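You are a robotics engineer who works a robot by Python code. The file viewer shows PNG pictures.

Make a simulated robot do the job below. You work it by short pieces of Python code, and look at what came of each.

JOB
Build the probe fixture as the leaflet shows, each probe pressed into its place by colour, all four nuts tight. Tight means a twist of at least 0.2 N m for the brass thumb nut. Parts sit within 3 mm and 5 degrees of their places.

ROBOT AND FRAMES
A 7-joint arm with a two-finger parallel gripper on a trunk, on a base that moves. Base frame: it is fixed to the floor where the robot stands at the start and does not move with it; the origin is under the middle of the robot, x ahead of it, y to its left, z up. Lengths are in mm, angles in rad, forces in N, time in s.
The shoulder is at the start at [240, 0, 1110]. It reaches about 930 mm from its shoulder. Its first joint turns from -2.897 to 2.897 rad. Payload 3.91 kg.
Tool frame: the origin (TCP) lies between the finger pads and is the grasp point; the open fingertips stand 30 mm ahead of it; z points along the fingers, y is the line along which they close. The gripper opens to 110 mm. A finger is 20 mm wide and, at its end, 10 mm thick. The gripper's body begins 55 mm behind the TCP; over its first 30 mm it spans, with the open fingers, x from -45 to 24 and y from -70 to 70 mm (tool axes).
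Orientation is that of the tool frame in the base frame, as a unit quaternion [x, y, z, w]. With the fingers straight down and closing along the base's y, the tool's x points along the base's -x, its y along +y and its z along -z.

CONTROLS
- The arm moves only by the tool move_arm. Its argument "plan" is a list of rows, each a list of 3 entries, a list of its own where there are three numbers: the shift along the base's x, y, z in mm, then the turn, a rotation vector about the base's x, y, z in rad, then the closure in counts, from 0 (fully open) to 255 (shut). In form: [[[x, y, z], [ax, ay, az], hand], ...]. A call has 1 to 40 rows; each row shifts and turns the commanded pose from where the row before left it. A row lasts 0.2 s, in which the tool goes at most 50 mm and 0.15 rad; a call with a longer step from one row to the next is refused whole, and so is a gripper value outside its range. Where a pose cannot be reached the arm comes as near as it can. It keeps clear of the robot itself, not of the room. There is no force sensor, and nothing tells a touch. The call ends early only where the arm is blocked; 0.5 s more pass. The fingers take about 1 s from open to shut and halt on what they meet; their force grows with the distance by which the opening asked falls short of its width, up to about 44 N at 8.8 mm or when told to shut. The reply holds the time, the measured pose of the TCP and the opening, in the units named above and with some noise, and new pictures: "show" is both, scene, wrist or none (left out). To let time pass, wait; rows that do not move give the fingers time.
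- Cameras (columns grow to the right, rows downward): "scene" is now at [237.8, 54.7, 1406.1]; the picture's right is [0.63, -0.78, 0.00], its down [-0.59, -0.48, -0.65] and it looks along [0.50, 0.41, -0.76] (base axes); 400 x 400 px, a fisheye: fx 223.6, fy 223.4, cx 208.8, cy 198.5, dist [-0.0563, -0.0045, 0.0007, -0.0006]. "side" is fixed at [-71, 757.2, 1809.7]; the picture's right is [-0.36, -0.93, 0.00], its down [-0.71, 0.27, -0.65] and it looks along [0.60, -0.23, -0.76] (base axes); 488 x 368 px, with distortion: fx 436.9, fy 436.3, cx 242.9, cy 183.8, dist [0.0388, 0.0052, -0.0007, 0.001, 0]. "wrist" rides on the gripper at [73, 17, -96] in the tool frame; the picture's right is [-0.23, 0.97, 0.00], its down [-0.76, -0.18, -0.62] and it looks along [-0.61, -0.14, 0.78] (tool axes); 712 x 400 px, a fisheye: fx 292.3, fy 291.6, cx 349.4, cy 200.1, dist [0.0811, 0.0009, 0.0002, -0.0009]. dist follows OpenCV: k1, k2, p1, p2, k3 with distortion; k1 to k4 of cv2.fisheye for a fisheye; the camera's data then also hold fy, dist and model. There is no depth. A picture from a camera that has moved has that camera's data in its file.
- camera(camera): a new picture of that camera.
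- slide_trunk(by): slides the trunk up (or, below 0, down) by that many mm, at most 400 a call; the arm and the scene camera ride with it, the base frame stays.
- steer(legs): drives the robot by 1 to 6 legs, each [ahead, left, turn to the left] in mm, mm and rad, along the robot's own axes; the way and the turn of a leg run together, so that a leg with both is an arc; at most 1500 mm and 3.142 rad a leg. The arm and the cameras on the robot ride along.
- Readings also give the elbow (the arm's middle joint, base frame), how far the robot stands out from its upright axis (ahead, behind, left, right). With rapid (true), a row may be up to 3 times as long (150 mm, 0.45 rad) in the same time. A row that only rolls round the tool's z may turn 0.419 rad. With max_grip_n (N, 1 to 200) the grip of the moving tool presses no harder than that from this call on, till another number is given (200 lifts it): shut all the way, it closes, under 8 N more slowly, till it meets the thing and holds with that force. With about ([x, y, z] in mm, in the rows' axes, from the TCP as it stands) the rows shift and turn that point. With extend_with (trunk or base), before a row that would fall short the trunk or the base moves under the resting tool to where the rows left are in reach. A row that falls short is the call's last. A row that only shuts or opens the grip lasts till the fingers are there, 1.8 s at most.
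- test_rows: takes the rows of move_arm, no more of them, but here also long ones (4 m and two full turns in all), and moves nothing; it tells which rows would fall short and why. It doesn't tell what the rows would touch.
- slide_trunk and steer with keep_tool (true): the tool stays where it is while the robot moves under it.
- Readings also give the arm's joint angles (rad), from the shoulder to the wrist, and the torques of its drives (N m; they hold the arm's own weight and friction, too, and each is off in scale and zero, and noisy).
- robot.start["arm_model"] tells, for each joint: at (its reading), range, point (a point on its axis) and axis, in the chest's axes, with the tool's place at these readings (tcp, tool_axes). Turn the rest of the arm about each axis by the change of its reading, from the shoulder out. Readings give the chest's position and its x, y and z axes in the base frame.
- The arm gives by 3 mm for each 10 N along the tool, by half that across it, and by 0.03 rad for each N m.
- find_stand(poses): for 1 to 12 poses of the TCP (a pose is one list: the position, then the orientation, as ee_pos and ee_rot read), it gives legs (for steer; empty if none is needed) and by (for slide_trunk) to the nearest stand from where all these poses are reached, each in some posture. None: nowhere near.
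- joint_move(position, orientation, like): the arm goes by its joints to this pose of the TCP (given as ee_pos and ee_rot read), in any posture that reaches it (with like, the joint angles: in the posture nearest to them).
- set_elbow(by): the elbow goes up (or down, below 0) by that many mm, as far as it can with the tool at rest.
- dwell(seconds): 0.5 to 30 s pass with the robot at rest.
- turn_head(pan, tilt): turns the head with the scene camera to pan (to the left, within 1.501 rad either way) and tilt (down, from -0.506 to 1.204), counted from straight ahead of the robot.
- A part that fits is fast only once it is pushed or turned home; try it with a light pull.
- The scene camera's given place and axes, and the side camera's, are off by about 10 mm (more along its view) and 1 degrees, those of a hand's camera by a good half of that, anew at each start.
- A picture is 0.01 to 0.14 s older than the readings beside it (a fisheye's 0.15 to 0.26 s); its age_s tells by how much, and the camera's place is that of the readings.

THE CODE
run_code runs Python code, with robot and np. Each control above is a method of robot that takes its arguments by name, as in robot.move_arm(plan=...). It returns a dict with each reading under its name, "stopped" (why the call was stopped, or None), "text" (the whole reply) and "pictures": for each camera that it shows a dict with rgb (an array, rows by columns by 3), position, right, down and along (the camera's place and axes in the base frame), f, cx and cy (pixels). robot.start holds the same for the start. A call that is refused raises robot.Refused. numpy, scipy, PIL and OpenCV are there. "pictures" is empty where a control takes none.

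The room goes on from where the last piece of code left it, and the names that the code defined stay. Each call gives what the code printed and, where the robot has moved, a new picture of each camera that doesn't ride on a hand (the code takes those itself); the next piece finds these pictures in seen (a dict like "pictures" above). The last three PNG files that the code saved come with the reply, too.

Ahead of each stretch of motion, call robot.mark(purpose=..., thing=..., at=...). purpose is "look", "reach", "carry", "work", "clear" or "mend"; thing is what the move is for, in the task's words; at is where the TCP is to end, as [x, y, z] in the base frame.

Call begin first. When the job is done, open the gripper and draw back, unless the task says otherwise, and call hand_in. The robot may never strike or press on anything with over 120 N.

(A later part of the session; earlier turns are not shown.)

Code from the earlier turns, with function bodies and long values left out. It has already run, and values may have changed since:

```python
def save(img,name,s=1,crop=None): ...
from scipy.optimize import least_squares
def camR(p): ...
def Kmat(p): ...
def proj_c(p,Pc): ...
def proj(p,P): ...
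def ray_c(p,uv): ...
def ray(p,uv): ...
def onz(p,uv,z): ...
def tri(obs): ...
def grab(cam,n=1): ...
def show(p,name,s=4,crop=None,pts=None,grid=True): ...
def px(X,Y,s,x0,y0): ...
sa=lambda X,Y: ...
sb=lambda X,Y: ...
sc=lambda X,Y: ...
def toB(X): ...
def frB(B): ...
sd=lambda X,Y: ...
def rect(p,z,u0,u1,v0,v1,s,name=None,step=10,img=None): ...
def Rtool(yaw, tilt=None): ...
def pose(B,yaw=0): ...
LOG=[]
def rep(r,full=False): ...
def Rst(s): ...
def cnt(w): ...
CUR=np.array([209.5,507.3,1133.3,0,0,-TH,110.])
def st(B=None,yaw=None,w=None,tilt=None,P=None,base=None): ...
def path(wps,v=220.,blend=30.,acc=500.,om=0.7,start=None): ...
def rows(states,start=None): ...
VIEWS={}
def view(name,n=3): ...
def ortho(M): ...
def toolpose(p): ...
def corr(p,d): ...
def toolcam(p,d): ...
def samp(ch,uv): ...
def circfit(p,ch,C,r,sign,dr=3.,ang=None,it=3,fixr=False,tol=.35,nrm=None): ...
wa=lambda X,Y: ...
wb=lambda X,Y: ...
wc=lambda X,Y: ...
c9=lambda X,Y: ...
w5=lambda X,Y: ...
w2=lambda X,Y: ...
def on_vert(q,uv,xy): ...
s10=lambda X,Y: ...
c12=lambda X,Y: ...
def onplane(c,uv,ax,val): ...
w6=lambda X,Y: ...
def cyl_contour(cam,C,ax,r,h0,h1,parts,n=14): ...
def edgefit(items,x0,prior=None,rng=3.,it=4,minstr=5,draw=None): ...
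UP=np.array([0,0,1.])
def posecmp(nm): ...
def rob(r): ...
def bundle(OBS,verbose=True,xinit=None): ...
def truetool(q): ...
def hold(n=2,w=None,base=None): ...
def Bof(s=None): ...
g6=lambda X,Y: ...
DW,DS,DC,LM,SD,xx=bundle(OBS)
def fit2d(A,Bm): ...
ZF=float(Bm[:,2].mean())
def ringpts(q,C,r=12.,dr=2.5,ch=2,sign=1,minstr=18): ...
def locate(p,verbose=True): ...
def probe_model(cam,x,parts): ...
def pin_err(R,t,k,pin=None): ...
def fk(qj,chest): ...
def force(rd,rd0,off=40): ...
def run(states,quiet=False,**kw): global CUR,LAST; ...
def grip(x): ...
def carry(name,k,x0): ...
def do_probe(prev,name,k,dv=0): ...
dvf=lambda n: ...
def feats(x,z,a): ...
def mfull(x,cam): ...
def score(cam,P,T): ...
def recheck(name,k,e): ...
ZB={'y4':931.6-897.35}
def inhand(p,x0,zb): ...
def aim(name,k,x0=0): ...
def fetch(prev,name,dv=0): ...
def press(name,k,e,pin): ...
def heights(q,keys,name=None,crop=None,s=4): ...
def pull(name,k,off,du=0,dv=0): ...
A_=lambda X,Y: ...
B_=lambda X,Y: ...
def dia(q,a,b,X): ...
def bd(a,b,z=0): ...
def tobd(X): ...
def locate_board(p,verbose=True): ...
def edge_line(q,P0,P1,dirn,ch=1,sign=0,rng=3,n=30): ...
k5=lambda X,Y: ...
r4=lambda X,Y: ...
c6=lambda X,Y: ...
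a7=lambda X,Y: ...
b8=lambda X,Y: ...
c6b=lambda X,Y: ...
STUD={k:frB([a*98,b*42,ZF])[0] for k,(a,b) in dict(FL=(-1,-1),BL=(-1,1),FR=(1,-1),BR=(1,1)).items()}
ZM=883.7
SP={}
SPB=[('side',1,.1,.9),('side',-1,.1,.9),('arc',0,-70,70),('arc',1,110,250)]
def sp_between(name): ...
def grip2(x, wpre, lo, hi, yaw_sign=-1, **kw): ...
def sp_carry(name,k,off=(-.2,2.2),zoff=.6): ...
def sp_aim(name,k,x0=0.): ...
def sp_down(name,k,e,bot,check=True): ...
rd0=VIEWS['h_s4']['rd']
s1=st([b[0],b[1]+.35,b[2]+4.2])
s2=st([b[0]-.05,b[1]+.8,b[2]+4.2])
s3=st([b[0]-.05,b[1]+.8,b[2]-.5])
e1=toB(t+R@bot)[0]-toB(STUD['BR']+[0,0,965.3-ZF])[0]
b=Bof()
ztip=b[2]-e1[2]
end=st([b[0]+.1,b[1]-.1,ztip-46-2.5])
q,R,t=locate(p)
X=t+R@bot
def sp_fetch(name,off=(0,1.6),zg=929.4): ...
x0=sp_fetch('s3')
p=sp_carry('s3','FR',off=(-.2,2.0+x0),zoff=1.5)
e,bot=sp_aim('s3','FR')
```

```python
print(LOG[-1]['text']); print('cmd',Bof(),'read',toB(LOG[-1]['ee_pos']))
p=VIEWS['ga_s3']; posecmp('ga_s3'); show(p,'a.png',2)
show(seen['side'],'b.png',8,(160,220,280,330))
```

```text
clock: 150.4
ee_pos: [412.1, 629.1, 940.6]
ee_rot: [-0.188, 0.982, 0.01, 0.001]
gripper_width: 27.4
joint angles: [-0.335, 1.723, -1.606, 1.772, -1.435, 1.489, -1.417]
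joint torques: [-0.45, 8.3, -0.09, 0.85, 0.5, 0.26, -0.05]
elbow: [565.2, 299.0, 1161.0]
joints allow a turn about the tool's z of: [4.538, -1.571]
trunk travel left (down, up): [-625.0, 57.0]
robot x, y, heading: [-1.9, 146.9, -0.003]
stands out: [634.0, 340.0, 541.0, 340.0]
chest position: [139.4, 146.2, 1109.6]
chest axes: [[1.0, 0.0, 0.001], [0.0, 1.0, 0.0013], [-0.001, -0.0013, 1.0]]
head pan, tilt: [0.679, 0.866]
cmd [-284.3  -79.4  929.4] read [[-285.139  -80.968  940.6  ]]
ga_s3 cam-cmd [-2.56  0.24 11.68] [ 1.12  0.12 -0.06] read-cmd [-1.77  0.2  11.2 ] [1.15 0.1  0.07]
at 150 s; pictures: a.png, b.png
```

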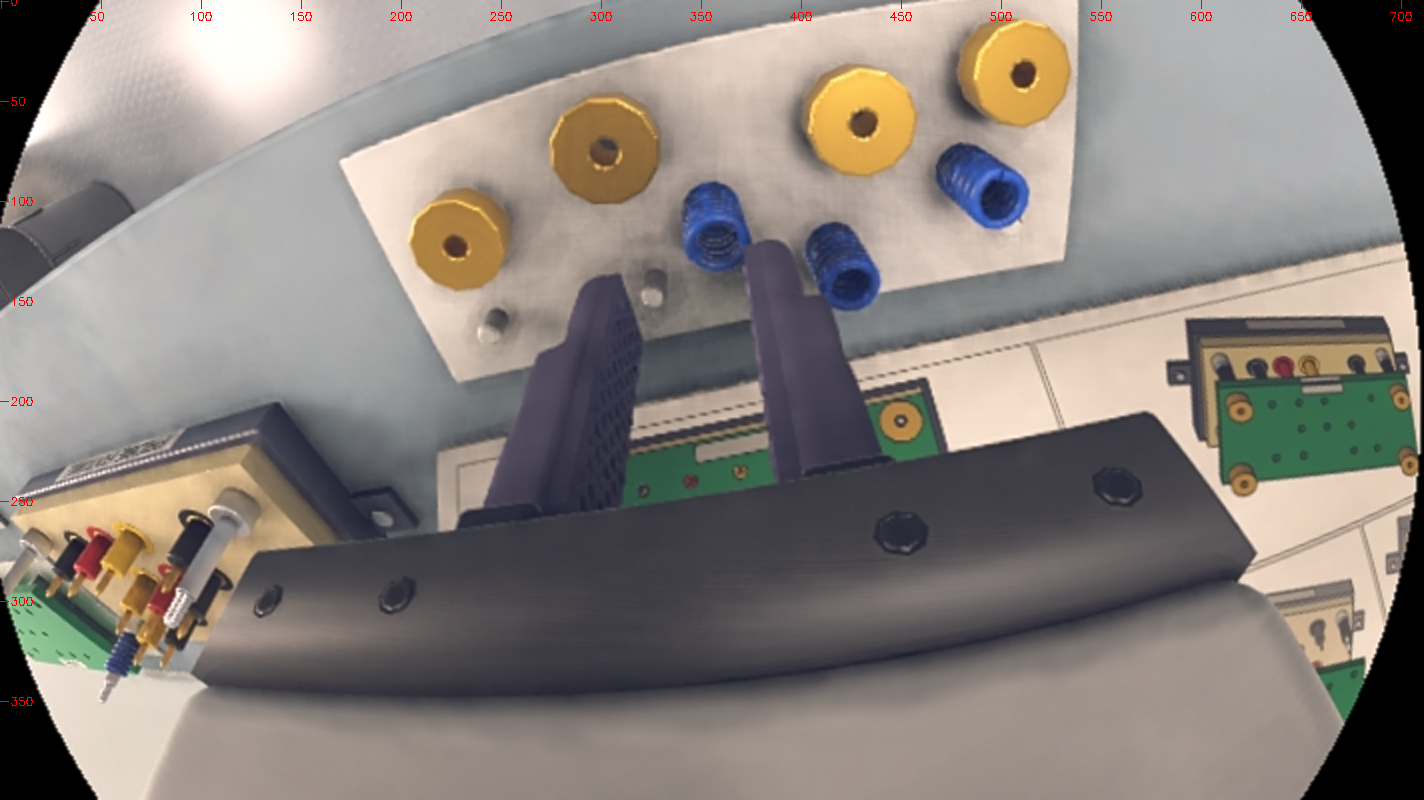

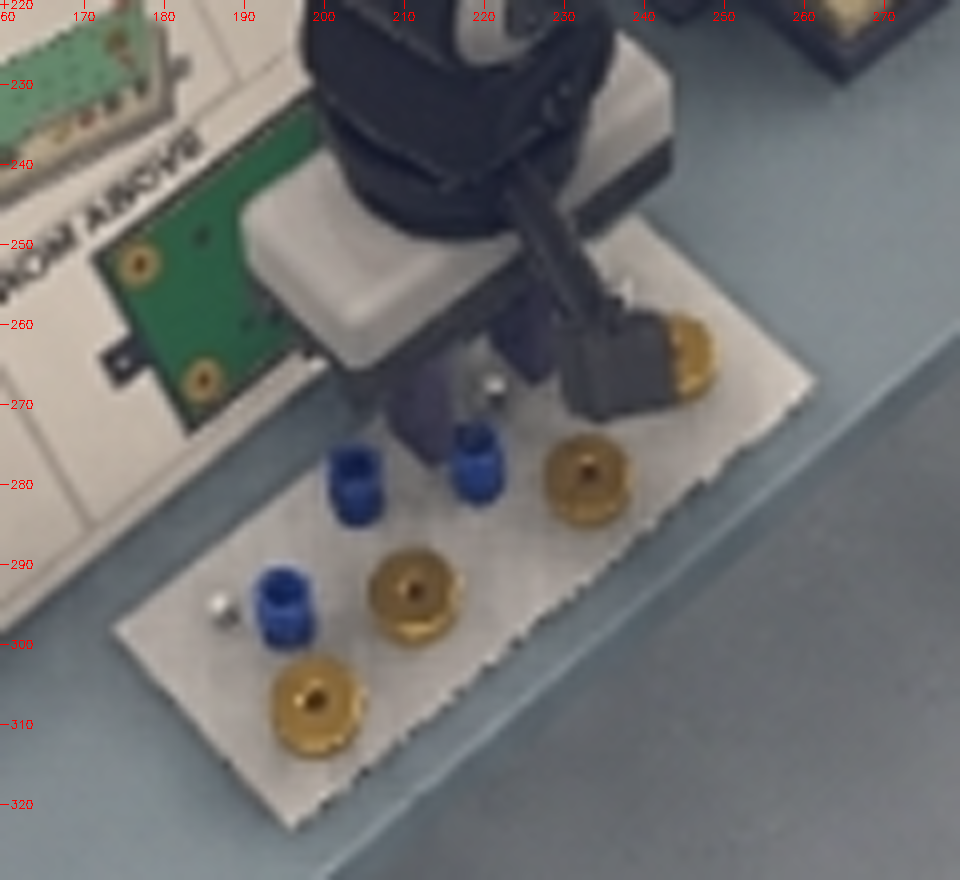

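```python
print(force(LOG[-1],VIEWS['ga_s4']['rd'],30))
b=Bof(); s=st([b[0],b[1],950]); 
robot.mark(purpose='mend',thing='spacer',at=list(s[:3]))
run(list(path([s],v=30))+hold(2,base=s))
p=view('s1v'); q,R,t=locate(p); show(p,'a.png',2)
```

```text
[-0.95  2.24 22.4   0.02]
t 151.7 stopped None pos [410.9, 627.1, 949.2] B [-283.7  -82.8  949.2] yaw 0.07 zdir [ 0.002  0.    -1.   ] w 27.4
   q [-0.339, 1.74, -1.595, 1.768, -1.412, 1.515, -1.421] tau [-0.12, 17.77, 9.59, -1.53, 0.11, 0.09, 0.02] elbow [561.7, 298.2, 1167.9] chest [139.2, 148.1, 1108.3]
locate n 86 of 142 rings 7 tool-cmd [-1.93 -2.27  0.19] rot [ 0.22  0.09 -0.03] sd [0.3  0.22 0.43]
at 152 s; pictures: scene, side, a.png
```

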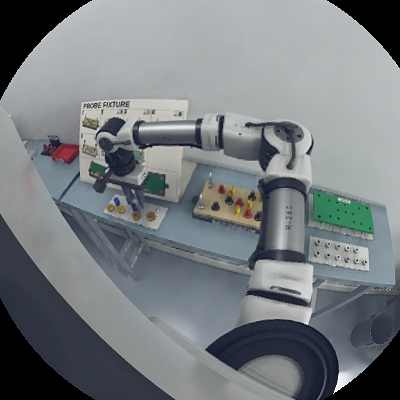

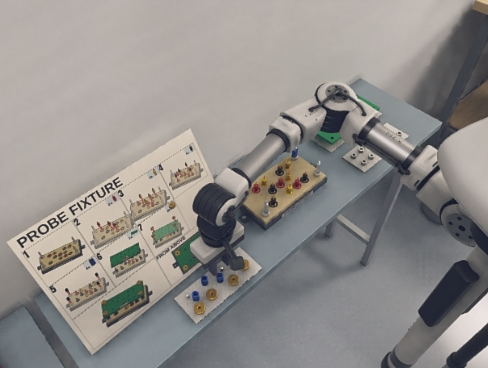

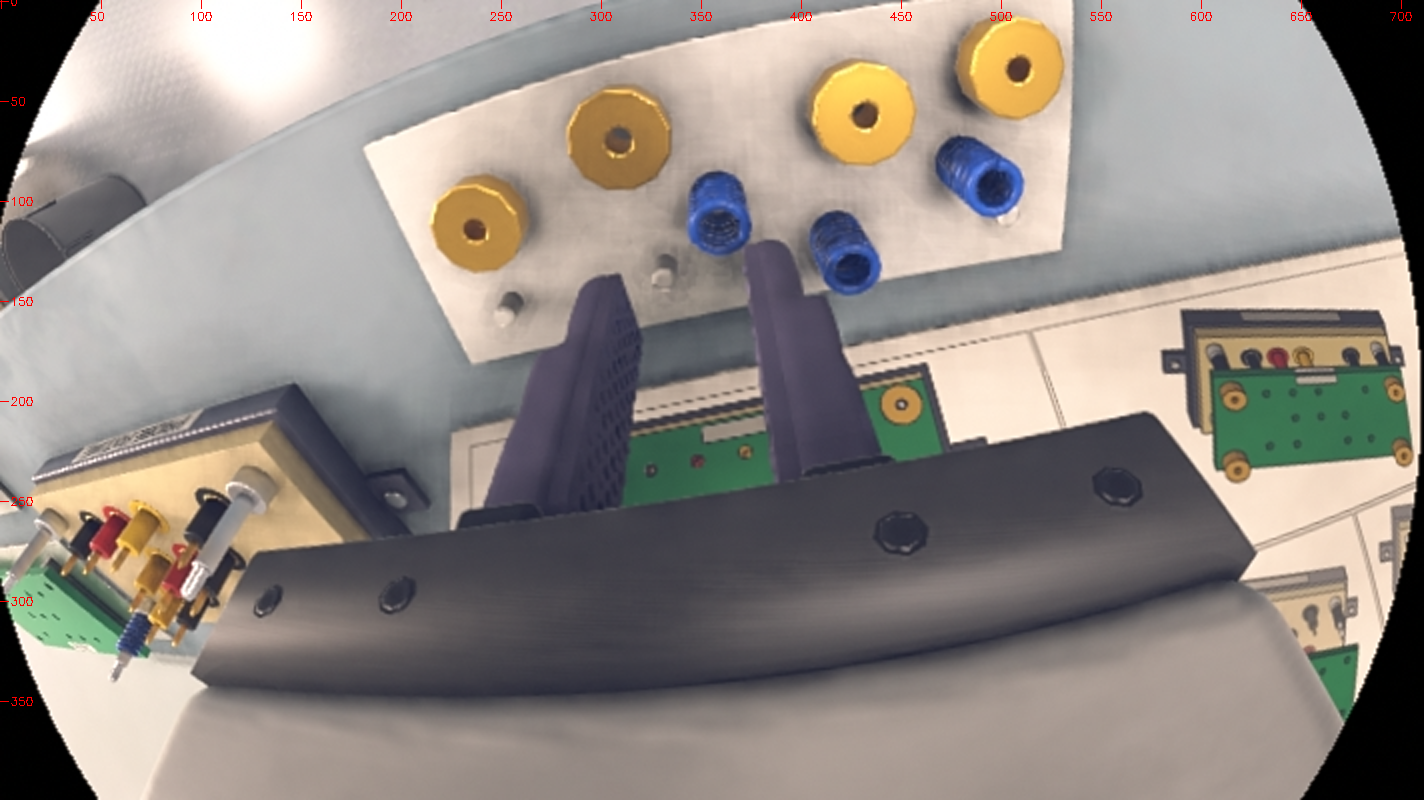

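```python
show(VIEWS['s1v'],'a.png',4,(170,0,550,190)); show(VIEWS['ga_s3'],'b.png',4,(170,0,550,195)); show(VIEWS['ga_s4'],'c.png',4,(250,0,640,190))
```

```text
at 152 s; pictures: a.png, b.png, c.png
```

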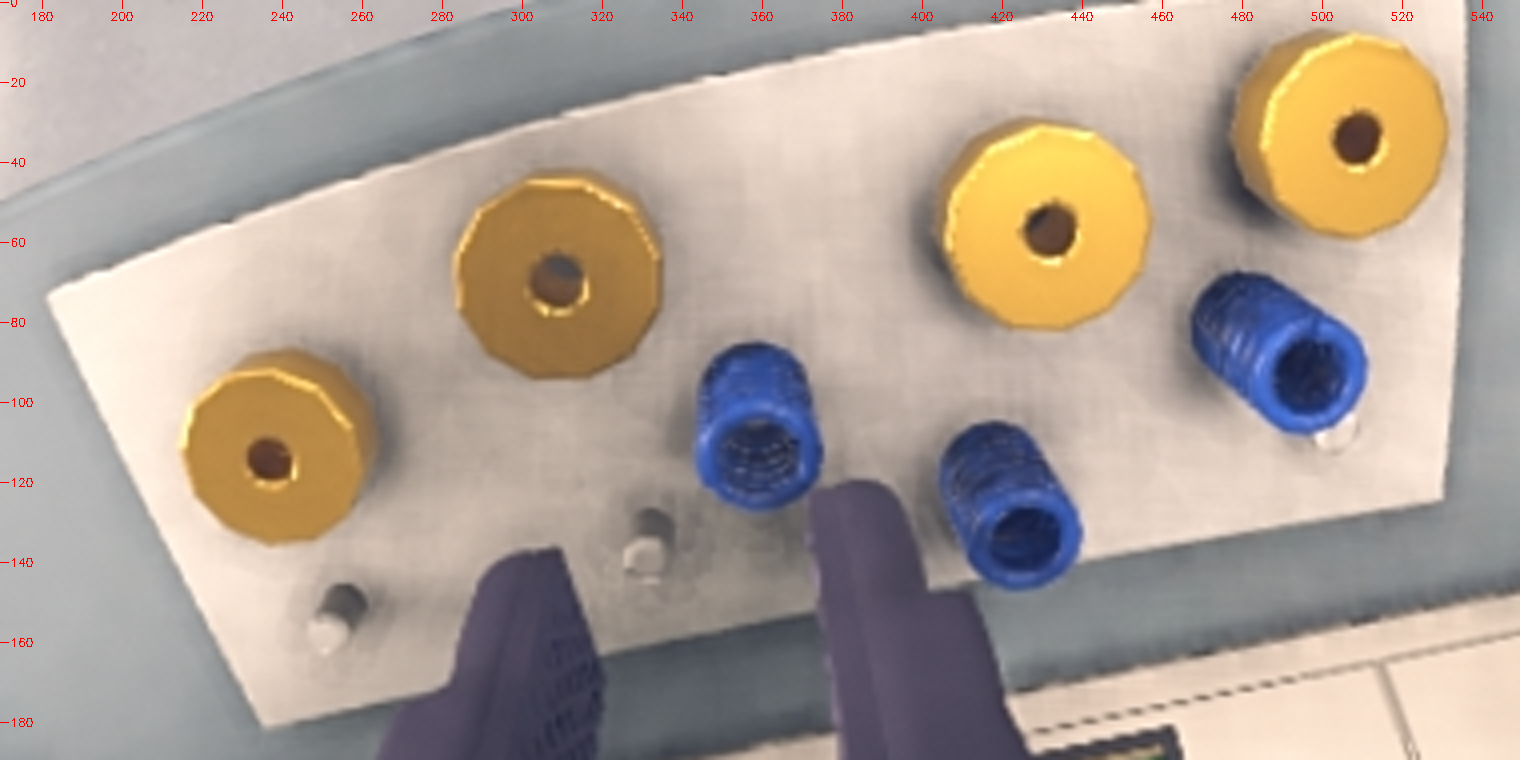

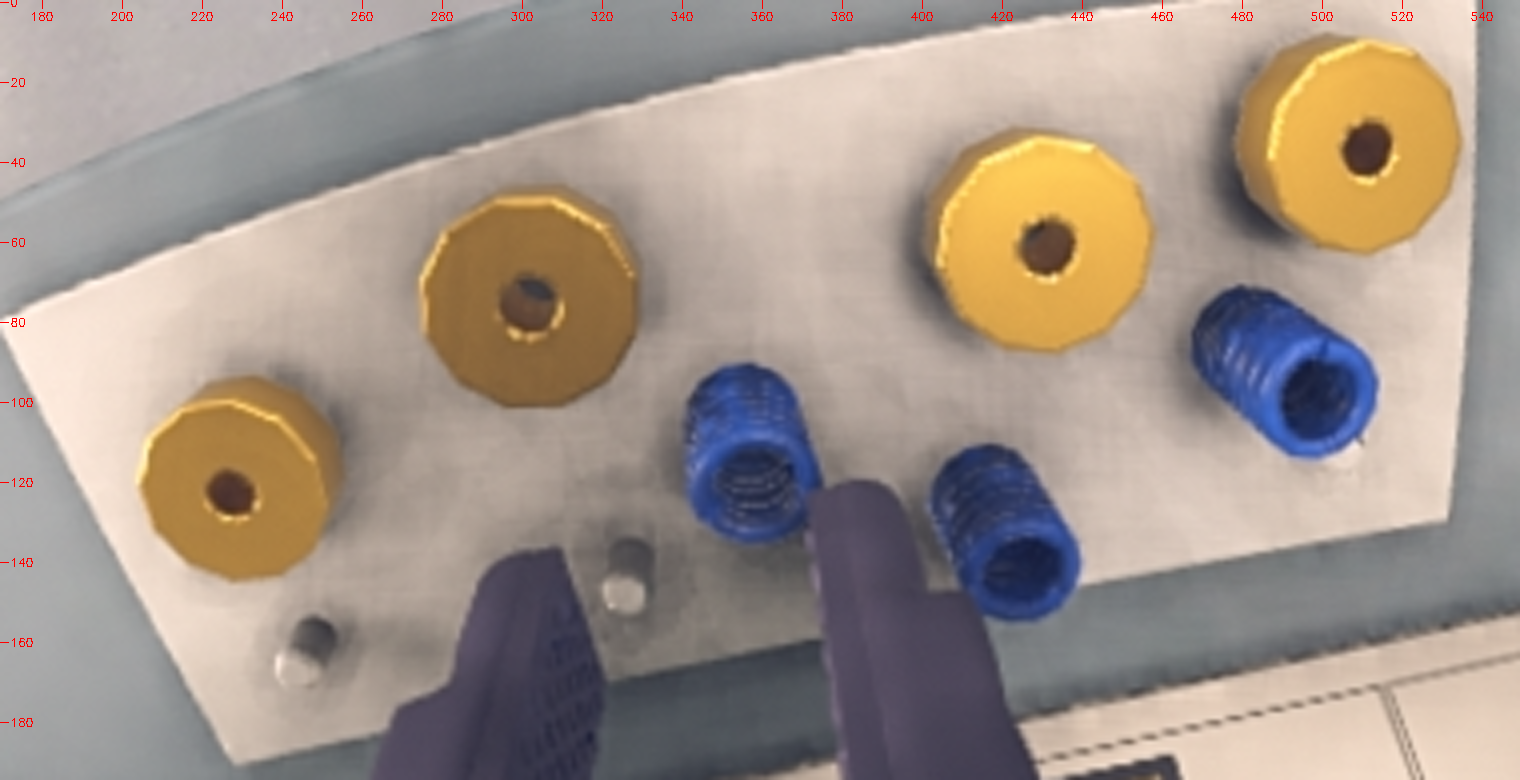

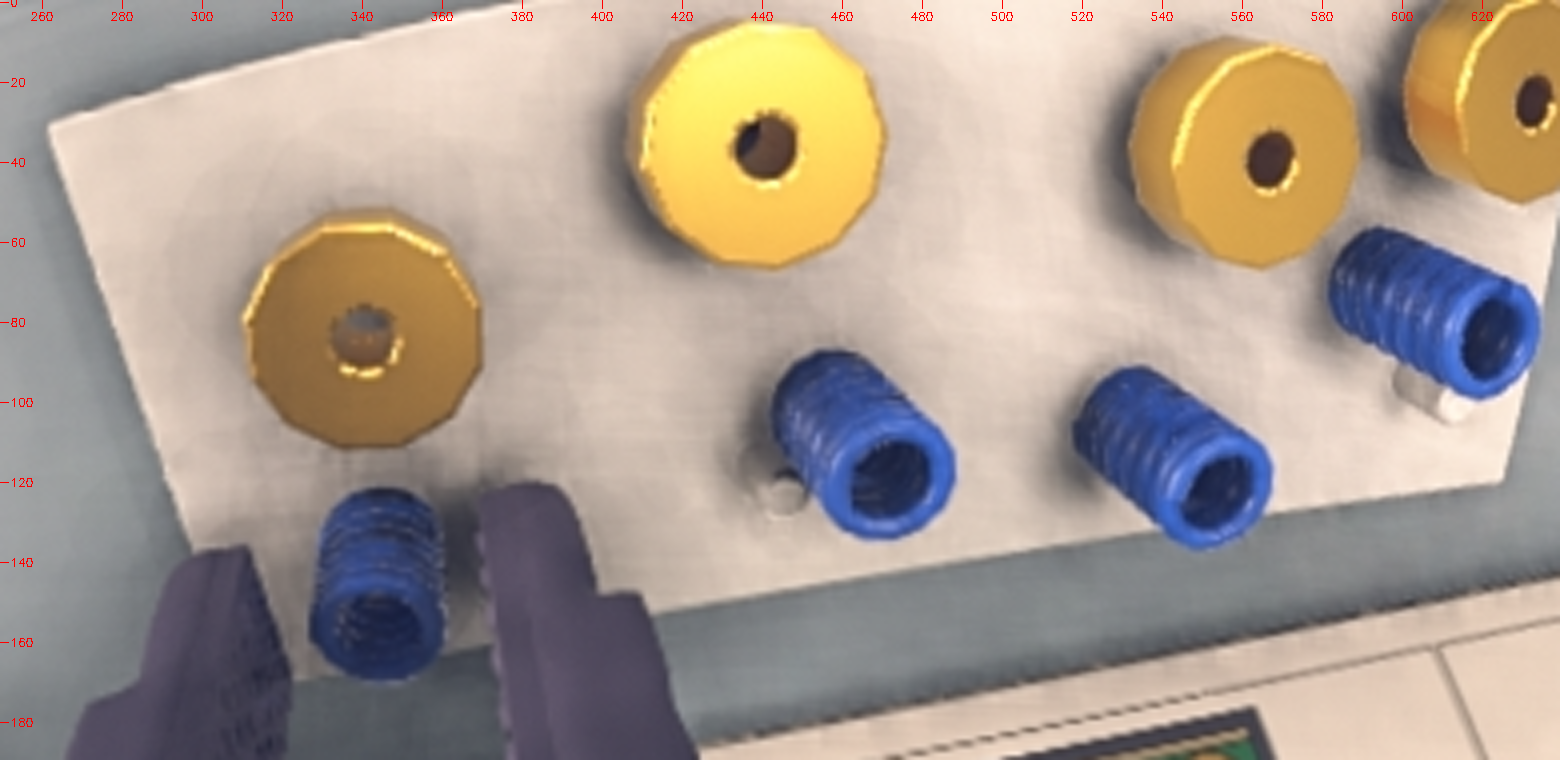

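```python
e4=lambda X,Y:px(X,Y,4,170,0); f4=lambda X,Y:px(X,Y,4,250,0)
MO={'s0':dict(mFR=a7(73,142),mBR=a7(330,961),mBL=b8(937,748),n4=a7(508,424),n3=a7(1048,162),n2=b8(423,186),n1=b8(891,82),t2=b8(360,720),t1=b8(826,467),t3o=a7(1231,607),t4=a7(525,824),p3=a7(1092,653),p1=b8(808,600),sFL=c6b(815,700)),
'ga_s4':dict(mFR=f4(47,126),mBL=f4(1502,481),n4=f4(364,339),n3=f4(767,148),n2=f4(1271,161),n1=f4(1535,103),t2=f4(1216,490),t1=f4(1489,339),t3o=f4(889,476),t4=f4(376,626),p3=f4(783,495)),
'ga_s3':dict(mBR=e4(235,767),mBL=e4(1447,519),n4=e4(231,494),n3=e4(530,306),n2=e4(1047,247),n1=e4(1367,150),t2=e4(1023,567),t1=e4(1318,397),p3=e4(625,592),p4=e4(297,665)),
's1v':dict(mFR=e4(46,297),mBR=e4(265,729),mBL=e4(1443,499),n4=e4(271,460),n3=e4(557,283),n2=e4(1050,231),n1=e4(1358,139),t2=e4(1024,537),t1=e4(1310,375),p3=e4(645,555),p4=e4(329,631))}
def matbundle():
    vs=list(MO); q0={v:(VIEWS[v]['fit'] if v=='s0' else corr({k:x for k,x in VIEWS[v].items() if k!='fit'},DW)) for v in vs}
    names=sorted({k for v in vs for k in MO[v] if sum(k in MO[w] for w in vs)>1})
    X0=np.array([tri([(q0[v],MO[v][k]) for v in vs if k in MO[v]])[0] for k in names]); n=6*len(vs)
    def f(x):
        X=x[n:].reshape(-1,3); r=[]
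        for i,v in enumerate(vs):
            ks=[k for k in names if k in MO[v]]; q=corr(q0[v],x[6*i:6*i+6])
            r.append(rob(((proj(q,X[[names.index(k) for k in ks]])-np.array([MO[v][k] for k in ks]))/.35).ravel()))
            r.append(x[6*i:6*i+6]/([.5,.5,.5,.002,.002,.002] if v=='s0' else [1,1,1,.002,.002,.002]))
        for g in('m','n','t','p'):
            z=X[[i for i,k in enumerate(names) if k[0]==g],2]; r.append((z-z.mean())/.1)
        return np.concatenate(r)
    s=least_squares(f,np.r_[np.zeros(n),X0.ravel()],method='lm'); print('cost',s.cost,len(s.fun))
    for i,v in enumerate(vs):
        VIEWS[v]['fit']=corr(q0[v],s.x[6*i:6*i+6]); R,t=truetool(VIEWS[v]['fit']); print(v,(toB(t)-toB(VIEWS[v]['cmd'][:3]))[0].round(2),t[2].round(2))
    return {k:s.x[n+3*i:n+3*i+3] for i,k in enumerate(names)}
ML=matbundle()
for k,v in ML.items(): print(k,toB(v)[0].round(1))
zt=ML['t2'][2]; c3=onz(VIEWS['s1v']['fit'],e4(760,454),zt)[0]; print('s3 now',toB(c3))
```

```text
cost 11.501057193531706 125
s0 [ 0.14 -1.28 -0.96] 971.04
ga_s4 [-0.24 -1.24 -0.35] 928.85
ga_s3 [-2.45 -2.02 11.6 ] 941.0
s1v [-1.   -1.88 -0.52] 949.48
mBL [-401.3  -55.4  884.3]
mBR [-200.4  -54.9  884.4]
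mFR [-200.5 -134.7  884.4]
n1 [-376.6 -117.   899.1]
n2 [-335.8 -110.6  899.1]
n3 [-275.6 -117.   899.1]
n4 [-230.6 -104.8  899.1]
p3 [-275.3  -74.9  894.7]
p4 [-225.5  -75.5  894.7]
t1 [-365.8  -89.9  908. ]
t2 [-326.7  -73.8  908. ]
t3o [-284.2  -81.7  908. ]
t4 [-224.9  -74.4  908. ]
s3 now [[-295.33   -92.271  907.996]]
at 152 s; pictures: none, as the robot has not moved
```

```python
ZM=884.3; ZTIP=965.3
SP['s3']=toB(c3)[0]; SP['s2']=toB(ML['t2'])[0]; SP['s1']=toB(ML['t1'])[0]
def sp_grip(name):
    z0=LOG[-1]['ee_pos'][2]
    p=view('ga_'+name); tq=toolcam(p,DW); zb=z0-ZM-.5
    m=lambda x:cyl_contour(tq,np.r_[x[:2],zb],-UP,7.65,0,23.1,SPB)
    G=[(a,c) for a in np.arange(-5,5.1,.5) for c in np.arange(-5,5.1,.5)]; x0=G[int(np.argmax([score(tq,*m(np.array(a))[:2]) for a in G]))]
    x,inf=edgefit([(tq,m)],x0,prior=[2,2],rng=2.5,minstr=6)
    print('between the pads',x,inf['n'],inf['of'],inf['med']); show(tq,'a.png',6,(290,90,410,195),inf['uv'][0])
    if abs(x[0])>4 or abs(x[1])>4 or inf['n']<34: raise RuntimeError('check the picture')
    grip2(x,21,13,17); ZB[name]=(z0+LOG[-1]['ee_pos'][2])/2-ZM-.5
    return x[0]*(abs(x[0])<=1.5)
T=SP['s3']; g=st([T[0]+1.0,T[1]+1.9,930.4],w=26); gb=Bof(g)
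robot.mark(purpose='reach',thing='spacer',at=list(g[:3]))
run(list(path([(st([gb[0],gb[1],948],base=g),35,2),(g,30)]))+hold(2,base=g),quiet=True)
def sp_carry(name,k,off=(-.2,2.2),zoff=.6):
    b=Bof(); T=toB(STUD[k])[0]; zh=965.3+ZB[name]+5+zoff
    h=st([T[0]+off[0],T[1]+off[1],zh]); hb=Bof(h)
    robot.mark(purpose='carry',thing='spacer',at=list(frB([T[0],T[1],920.1+ZB[name]])[0]))
    P=path([(st([b[0],b[1],955]),70,5),(st([b[0],b[1],1028]),180,40),(st([hb[0],hb[1],1028]),210,12),(h,50)],acc=350)
    run(list(P)+hold(2,base=h)); return view('h_'+name)
x0=sp_grip('s3'); p=sp_carry('s3','FR',off=(-.2,1.8+x0),zoff=1.5); e,bot=sp_aim('s3','FR')
```

```text
between the pads [-0.183  0.273] 42 56 0.41
t 154.2 stopped None pos [399.3, 631.9, 929.7] B [-292.5  -91.8  929.7] yaw 0.18 zdir [ 0.004  0.003 -1.   ] w 13.9
   q [-0.37, 1.717, -1.625, 1.772, -1.44, 1.489, -1.388] tau [0.08, 17.38, 9.45, -1.71, 0.08, 0.06, -0.01] elbow [560.5, 309.3, 1159.2] chest [139.2, 148.1, 1108.4]
t 157.9 stopped None pos [590.7, 286.1, 1017.1] B [  99.5  -41.2 1017.1] yaw 0.18 zdir [ 0.002  0.    -1.   ] w 13.9
   q [0.742, 1.719, -1.318, 2.19, -1.304, 1.684, -2.037] tau [-0.15, 14.07, 8.57, -2.37, 0.07, 0.03, 0.03] elbow [524.5, -64.2, 1170.8] chest [139.2, 148.1, 1107.8]
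locate n 418 of 513 rings 11 tool-cmd [ 0.97 -1.51 -0.29] rot [0.14 0.04 0.03] sd [0.21 0.25 0.18]
in hand [-0.36 22.31] 29 42 err to stud tip [0.61 0.49 6.21]
at 158 s; pictures: scene, side, a.png, c.png
```

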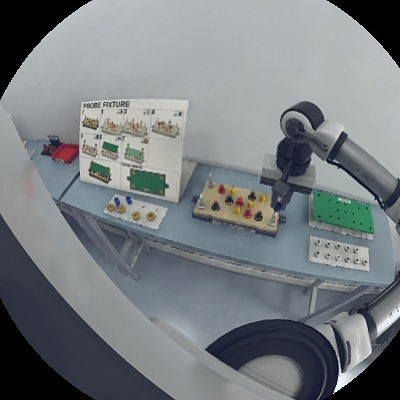

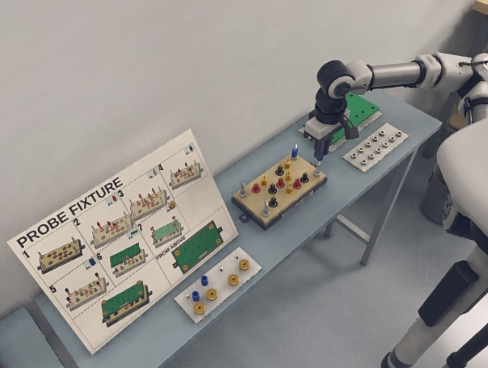

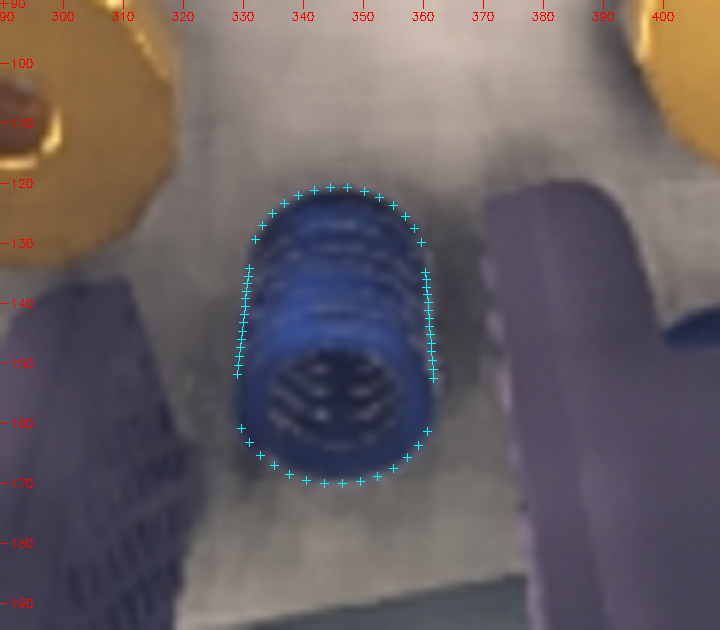

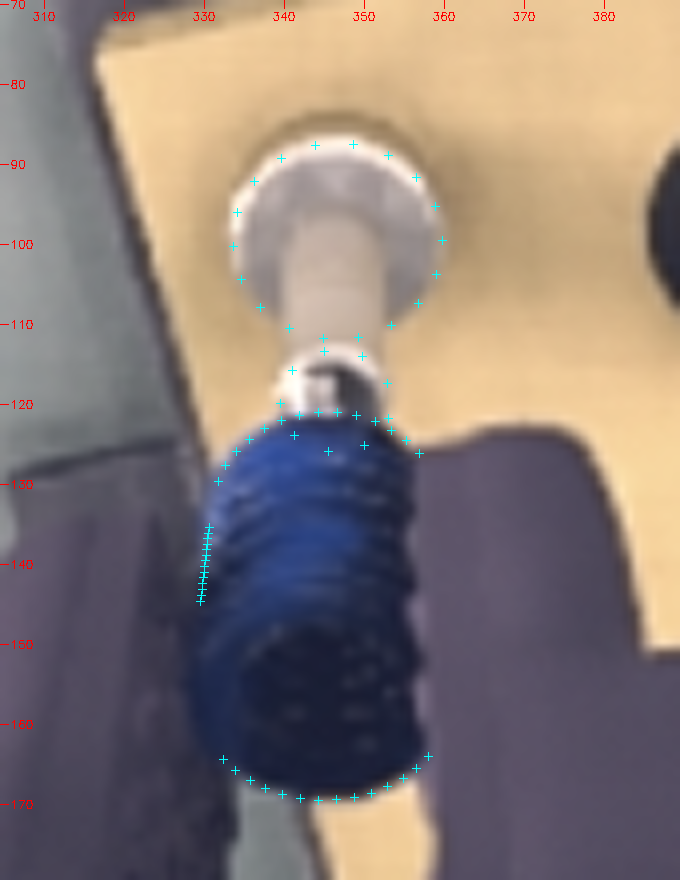

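```python
def sp_down(name,k,e,bot):
    b=Bof(); rd0=LOG[-1]; u,v=b[0]-e[0],b[1]-e[1]+.15; ztip=b[2]-e[2]
    s1=st([u,v,ztip-10.5]); P=list(path([(st([u,v,ztip+1.5]),25,1.5),(s1,30)]))
    for a,dz in zip((0,2.1,4.2),(-12.3,-13.5,-14.7)): P.append(st([u+.45*np.sin(a),v+.45*np.cos(a),ztip+dz]))
    s=st([u,v,ztip-16]); P+=[s,s]
    run(P,quiet=True)
    p=view('m_'+name); q,R,t=locate(p); e1=toB(t+R@bot)[0]-toB(STUD[k]+[0,0,965.3-ZF])[0]; print('F',force(LOG[-1],rd0),e1.round(2))
    if e1[2]>-13.6: show(p,'c.png',8,(305,70,390,180)); return e1,False
    end=st([u-e1[0]*.5,v-e1[1]*.5,ztip-45.2-2.5]); eb=Bof(end)
    run(list(path([(st([eb[0],eb[1],ztip-41]),60,1),(end,20)]))+hold(1,base=end),quiet=True)
    p=view('p_'+name); q,R,t=locate(p); X=t+R@bot; print('seated: F',force(LOG[-1],rd0),'bottom at',toB(X)[0].round(2)); show(p,'b.png',7,(305,90,390,195))
    return X,abs(X[2]-920.1)<1.6
def sp_hover(name,off=(1.0,1.9)):
    b=Bof(); T=SP[name]
    robot.mark(purpose='clear',thing='spacer',at=list(frB([b[0],b[1],1012])[0]))
    run([st(w=26)],quiet=True)
    g=st([T[0]+off[0],T[1]+off[1],930.4],w=27); gb=Bof(g); h=st([gb[0],gb[1],952],base=g)
    robot.mark(purpose='reach',thing='spacer',at=list(g[:3]))
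    P=path([(st([b[0],b[1],1016]),160,16),(st([gb[0],gb[1],1010],base=g),210,40),(h,90)],acc=350)
    run(list(P)+hold(2,base=h),quiet=True)
    p=view('hv_'+name); tq=toolcam(p,DW); zb=LOG[-1]['ee_pos'][2]-ZM-.5
    m=lambda x:cyl_contour(tq,np.r_[x[:2],zb],-UP,7.65,0,23.1,SPB)
    G=[(a,c) for a in np.arange(-6,6.1,.5) for c in np.arange(-6,6.1,.5)]; x0=G[int(np.argmax([score(tq,*m(np.array(a))[:2]) for a in G]))]
    x,inf=edgefit([(tq,m)],x0,prior=[2,2],rng=2.5,minstr=6); print('below the pads',x,inf['n'],inf['of'],inf['med'],'z',LOG[-1]['ee_pos'][2])
    if np.abs(x).max()>5 or inf['n']<34: show(tq,'a.png',6,(290,70,410,195),inf['uv'][0]); raise RuntimeError('check the picture')
    R=Rst(CUR).as_matrix(); g=st(P=g[:3]+R[:,0]*x[0]+R[:,1]*x[1],base=g); gb=Bof(g)
    run(list(path([(st([gb[0],gb[1],945],base=g),45,3),(g,45)]))+hold(2,base=g),quiet=True)
X,ok=sp_down('s3','FR',e,bot)
if ok:
    sp_hover('s2'); x0=sp_grip('s2'); p=sp_carry('s2','BL',off=(-.4,1.8+x0),zoff=1.); e,bot=sp_aim('s2','BL')
```

```text
locate n 436 of 505 rings 11 tool-cmd [ 0.32 -1.75  0.72] rot [-0.   -0.23 -0.01] sd [0.16 0.21 0.16]
F [2.21 1.54 1.97 0.01] [ -0.47   0.06 -14.99]
locate n 427 of 475 rings 11 tool-cmd [ 0.88 -1.86  2.15] rot [ 0.27 -0.22 -0.02] sd [0.12 0.15 0.14]
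seated: F [-0.58  4.33  6.34  0.05] bottom at [ 98.13 -42.01 920.04]
below the pads [-0.12   0.771] 49 56 0.3 z 951.0
between the pads [ 0.933 -0.187] 44 56 0.29
t 167.5 stopped None pos [405.9, 668.3, 929.7] B [-323.9  -72.3  929.7] yaw 0.07 zdir [-0.001 -0.004 -1.   ] w 14.5
   q [-0.456, 1.726, -1.655, 1.62, -1.417, 1.482, -1.457] tau [0.16, 18.55, 9.58, -1.83, 0.09, 0.05, 0.0] elbow [545.0, 334.7, 1160.7] chest [139.2, 148.1, 1107.8]
t 170.4 stopped None pos [596.7, 498.3, 1013.6] B [ -95.6   42.5 1013.6] yaw 0.07 zdir [-0.001 -0.004 -1.   ] w 14.5
   q [0.127, 1.794, -1.47, 1.759, -1.332, 1.628, -1.869] tau [-0.23, 16.88, 9.49, -2.18, 0.09, 0.07, 0.03] elbow [595.0, 138.3, 1190.5] chest [139.2, 148.1, 1107.8]
locate n 391 of 484 rings 11 tool-cmd [ 1.98 -1.43 -0.72] rot [-0.06  0.29  0.  ] sd [0.22 0.27 0.22]
in hand [ 0.47 22.57] 31 42 err to stud tip [1.49 0.6  5.28]
at 170 s; pictures: scene, side, b.png, a.png, c.png
```

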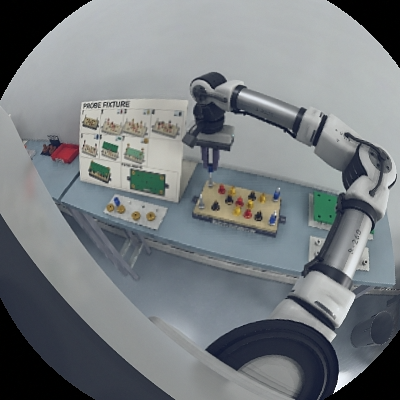

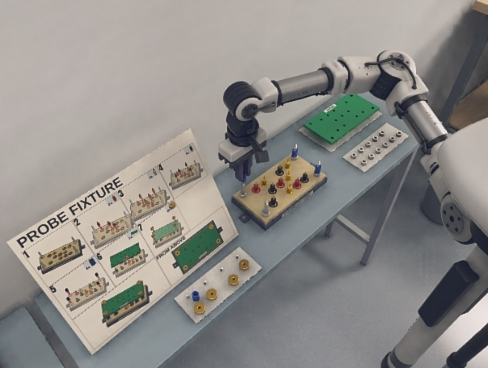

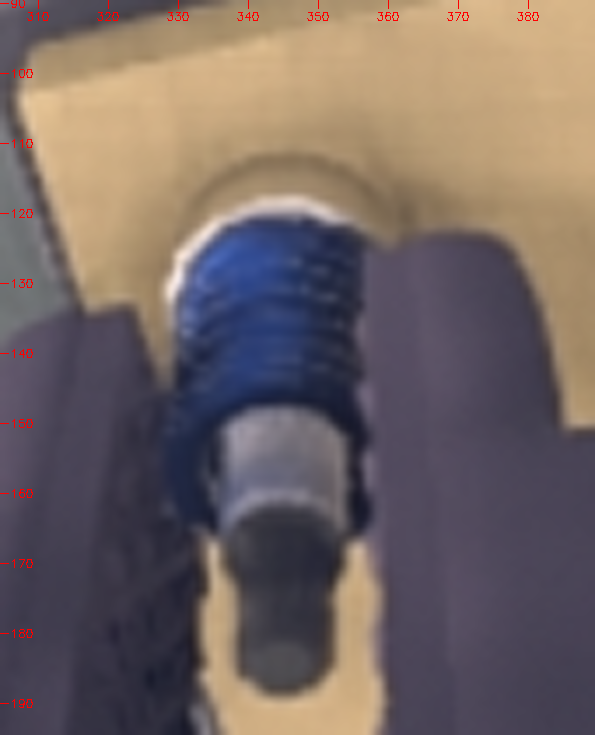

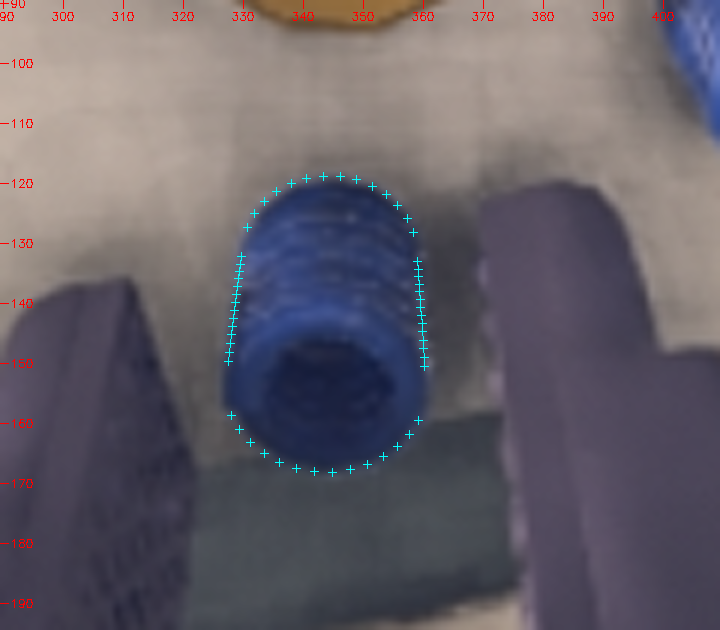

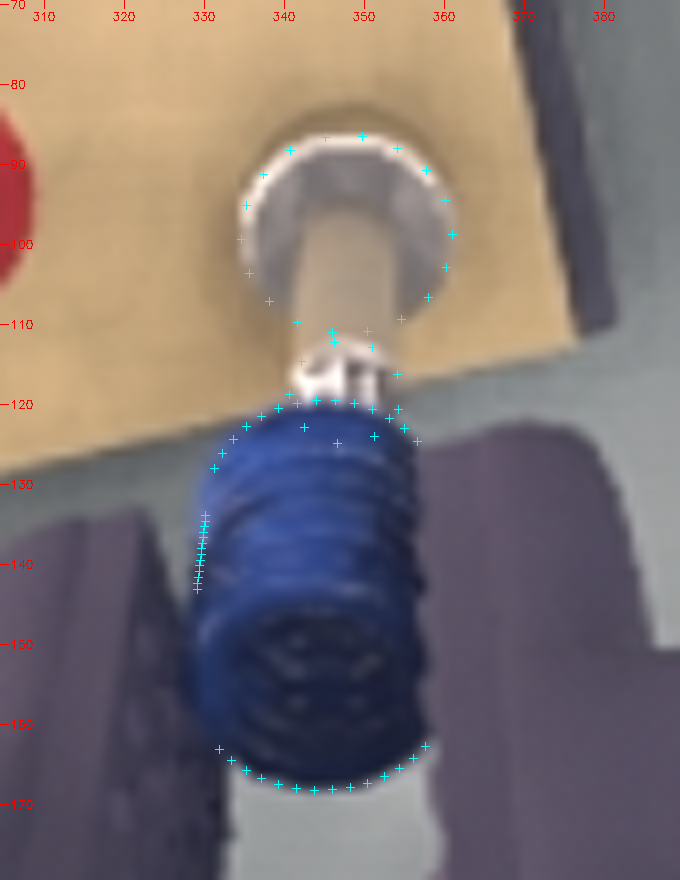

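```python
X,ok=sp_down('s2','BL',e,bot)
if ok:
    sp_hover('s1',off=(.2,1.9)); x0=sp_grip('s1'); p=sp_carry('s1','FL',off=(-1.2,1.5+x0),zoff=1.); e,bot=sp_aim('s1','FL')
```

```text
locate n 394 of 475 rings 11 tool-cmd [ 0.73 -1.13  3.93] rot [-0.08  0.11 -0.04] sd [0.18 0.24 0.2 ]
F [0.21 2.59 9.27 0.03] [ -1.18   0.58 -11.35]
at 172 s; pictures: scene, side, c.png
```

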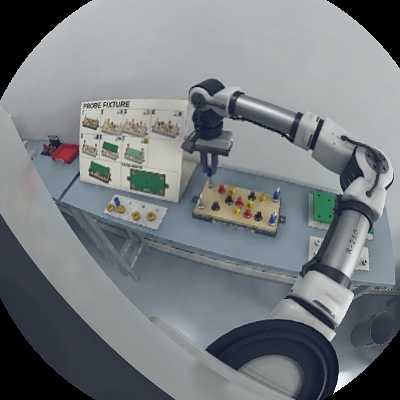

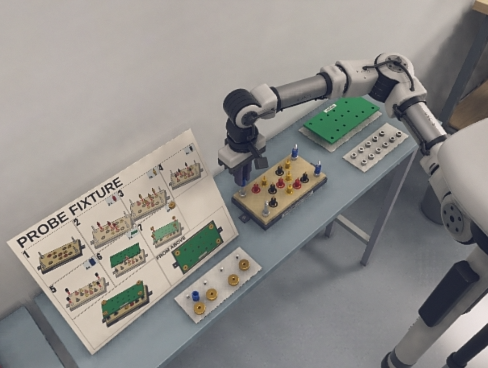

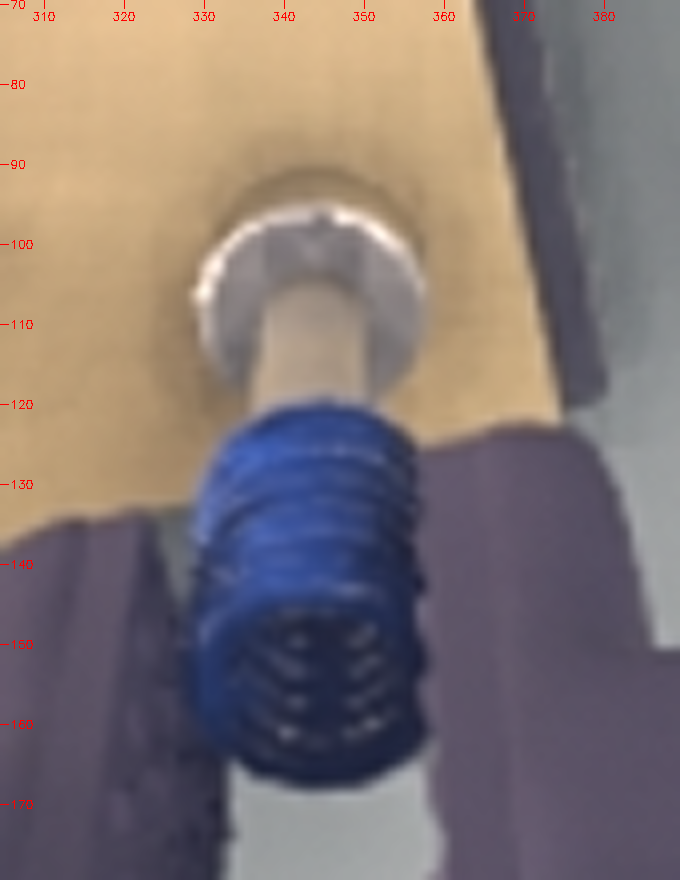

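```python
def sp_fix(name,k,e1,bot):
    b=Bof(); rd0=VIEWS['h_'+name]['rd']; u,v=b[0]-e1[0],b[1]-e1[1]+.1; ztip=b[2]+16
    s1=st([b[0],b[1],b[2]+4.8]); s2=st([u,v,b[2]+5]); s3=st([u,v,b[2]])
    run([s1,s2,s2]+list(path([s3],v=15,start=s2))+hold(1,base=s3),quiet=True)
    p=view('m2_'+name); q,R,t=locate(p); e1=toB(t+R@bot)[0]-toB(STUD[k]+[0,0,965.3-ZF])[0]; print('F',force(LOG[-1],rd0),e1.round(2))
    if e1[2]>-13.6: show(p,'c.png',8,(305,70,390,180)); return e1,False
    end=st([u-e1[0]*.5,v-e1[1]*.5,ztip-45.2-2.5]); eb=Bof(end)
    run(list(path([(st([eb[0],eb[1],ztip-41]),60,1),(end,20)]))+hold(1,base=end),quiet=True)
    p=view('p_'+name); q,R,t=locate(p); X=t+R@bot; print('seated: F',force(LOG[-1],rd0),'bottom at',toB(X)[0].round(2)); show(p,'b.png',7,(305,90,390,195))
    return X,abs(X[2]-920.1)<1.6
def sp_carry(name,k,off=(-.2,2.2),zoff=.6):
    b=Bof(); T=toB(STUD[k])[0]; zh=965.3+ZB[name]+5+zoff
    h=st([T[0]+off[0],T[1]+off[1],zh]); hb=Bof(h)
    robot.mark(purpose='carry',thing='spacer',at=list(frB([T[0],T[1],920.1+ZB[name]])[0]))
    P=path([(st([b[0],b[1],955]),70,5),(st([b[0],b[1],1030]),180,40),(st([hb[0],hb[1],1030]),190,8),(h,22)],acc=250)
    run(list(P)+hold(3,base=h)); return view('h_'+name)
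X,ok=sp_fix('s2','BL',X,bot)
if ok:
    sp_hover('s1',off=(.2,1.9)); x0=sp_grip('s1'); p=sp_carry('s1','FL',off=(-.6,1.5+x0),zoff=1.); e,bot=sp_aim('s1','FL')
```

```text
locate n 387 of 474 rings 11 tool-cmd [ 0.99 -1.92  3.78] rot [-0.05  0.06 -0.08] sd [0.18 0.23 0.2 ]
F [1.91 1.03 8.22 0.03] [  0.25  -0.65 -11.5 ]
at 174 s; pictures: scene, side, c.png
```

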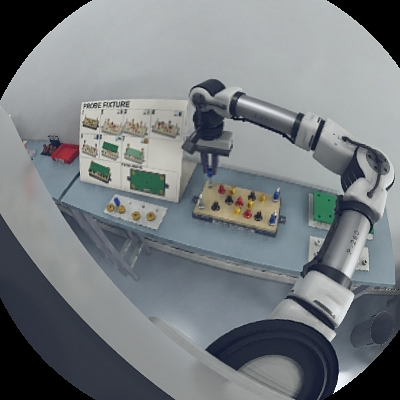

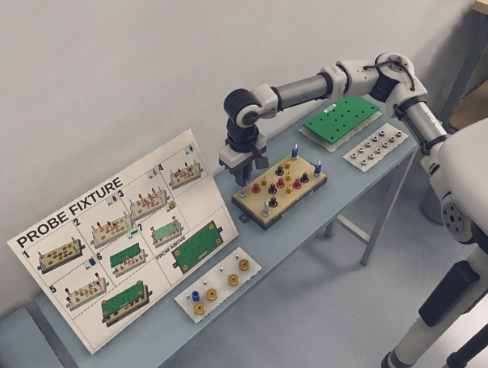

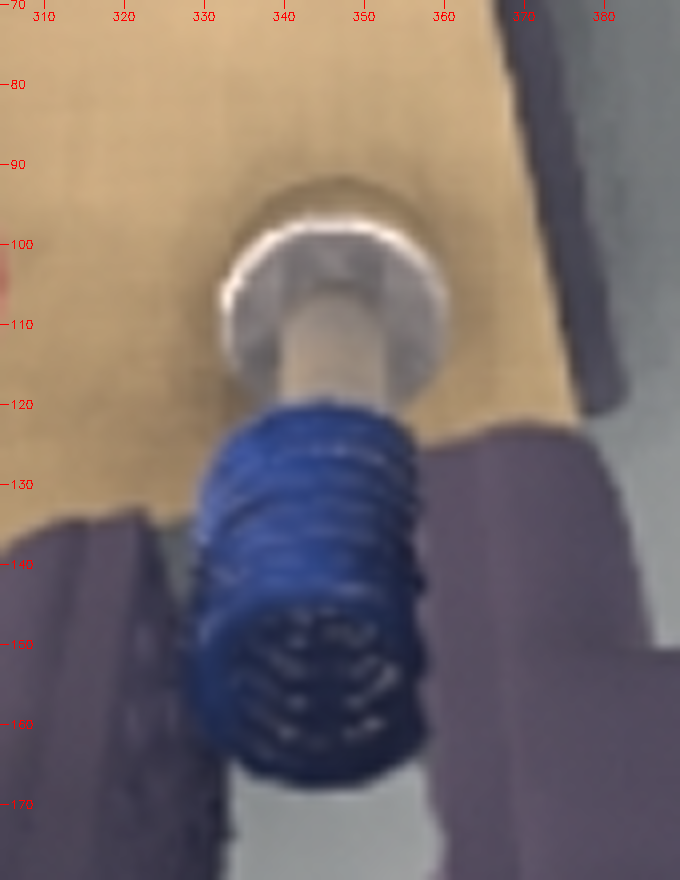

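```python
def sp_slide(name,k,e1,bot):
    b=Bof(); rd0=VIEWS['h_'+name]['rd']; d=-np.array(e1[:2]); d=d*(1+.6/np.linalg.norm(d)); ztip=b[2]+16
    P=[st([b[0]+d[0]*f,b[1]+d[1]*f,b[2]+z]) for f,z in((.3,.8),(.65,1),(1,1),(1,0),(1,0))]
    run(P,quiet=True)
    p=view('m3_'+name); q,R,t=locate(p); e1=toB(t+R@bot)[0]-toB(STUD[k]+[0,0,965.3-ZF])[0]; print('F',force(LOG[-1],rd0),e1.round(2))
    if e1[2]>-13.4: show(p,'c.png',8,(305,70,390,180)); return e1,False
    b=Bof(); end=st([b[0]-e1[0]*.7,b[1]-e1[1]*.7,ztip-45.2-2.5]); eb=Bof(end)
    run(list(path([(st([eb[0],eb[1],ztip-41]),60,1),(end,20)]))+hold(1,base=end),quiet=True)
    p=view('p_'+name); q,R,t=locate(p); X=t+R@bot; print('seated: F',force(LOG[-1],rd0),'bottom at',toB(X)[0].round(2)); show(p,'b.png',7,(305,90,390,195))
    return X,abs(X[2]-920.1)<1.6
X,ok=sp_slide('s2','BL',X,bot)
if ok:
    sp_hover('s1',off=(.2,1.9)); x0=sp_grip('s1'); p=sp_carry('s1','FL',off=(-.6,1.5+x0),zoff=1.); e,bot=sp_aim('s1','FL')
```

```text
locate n 396 of 467 rings 11 tool-cmd [ 0.74 -1.26 -0.68] rot [-0.1   0.29  0.01] sd [0.17 0.23 0.19]
F [ 0.17 -0.3   1.05  0.08] [ -0.5    1.04 -15.96]
locate n 393 of 452 rings 11 tool-cmd [ 0.73 -1.43  1.58] rot [-0.01  0.21 -0.03] sd [0.12 0.17 0.16]
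seated: F [-0.38  1.74  3.06  0.04] bottom at [-98.2   42.23 919.9 ]
below the pads [ 0.597 -2.818] 54 56 0.2 z 951.3
between the pads [0.265 1.974] 52 56 0.21
t 181.9 stopped None pos [377.0, 698.0, 930.0] B [-362.1  -88.2  930. ] yaw -0.04 zdir [-0.004  0.001 -1.   ] w 14.8
   q [-0.562, 1.716, -1.655, 1.532, -1.419, 1.492, -1.436] tau [0.16, 19.43, 9.59, -1.71, 0.09, 0.04, 0.0] elbow [523.8, 367.4, 1158.4] chest [139.2, 148.1, 1107.8]
t 185.6 stopped None pos [519.3, 468.5, 1017.0] B [ -96.3  -40.4 1017. ] yaw -0.04 zdir [-0.004  0.001 -1.   ] w 14.8
   q [0.195, 1.789, -1.4, 2.032, -1.295, 1.621, -1.658] tau [0.03, 14.78, 8.98, -2.85, 0.12, 0.03, -0.02] elbow [591.9, 113.2, 1191.5] chest [139.2, 148.1, 1107.8]
locate n 255 of 328 rings 10 tool-cmd [ 2.3  -0.69 -0.12] rot [0.13 0.5  0.1 ] sd [0.25 0.31 0.2 ]
in hand [ 0.92 23.96] 35 42 err to stud tip [ 1.41 -0.17  5.88]
at 186 s; pictures: scene, side, b.png, a.png, c.png
```

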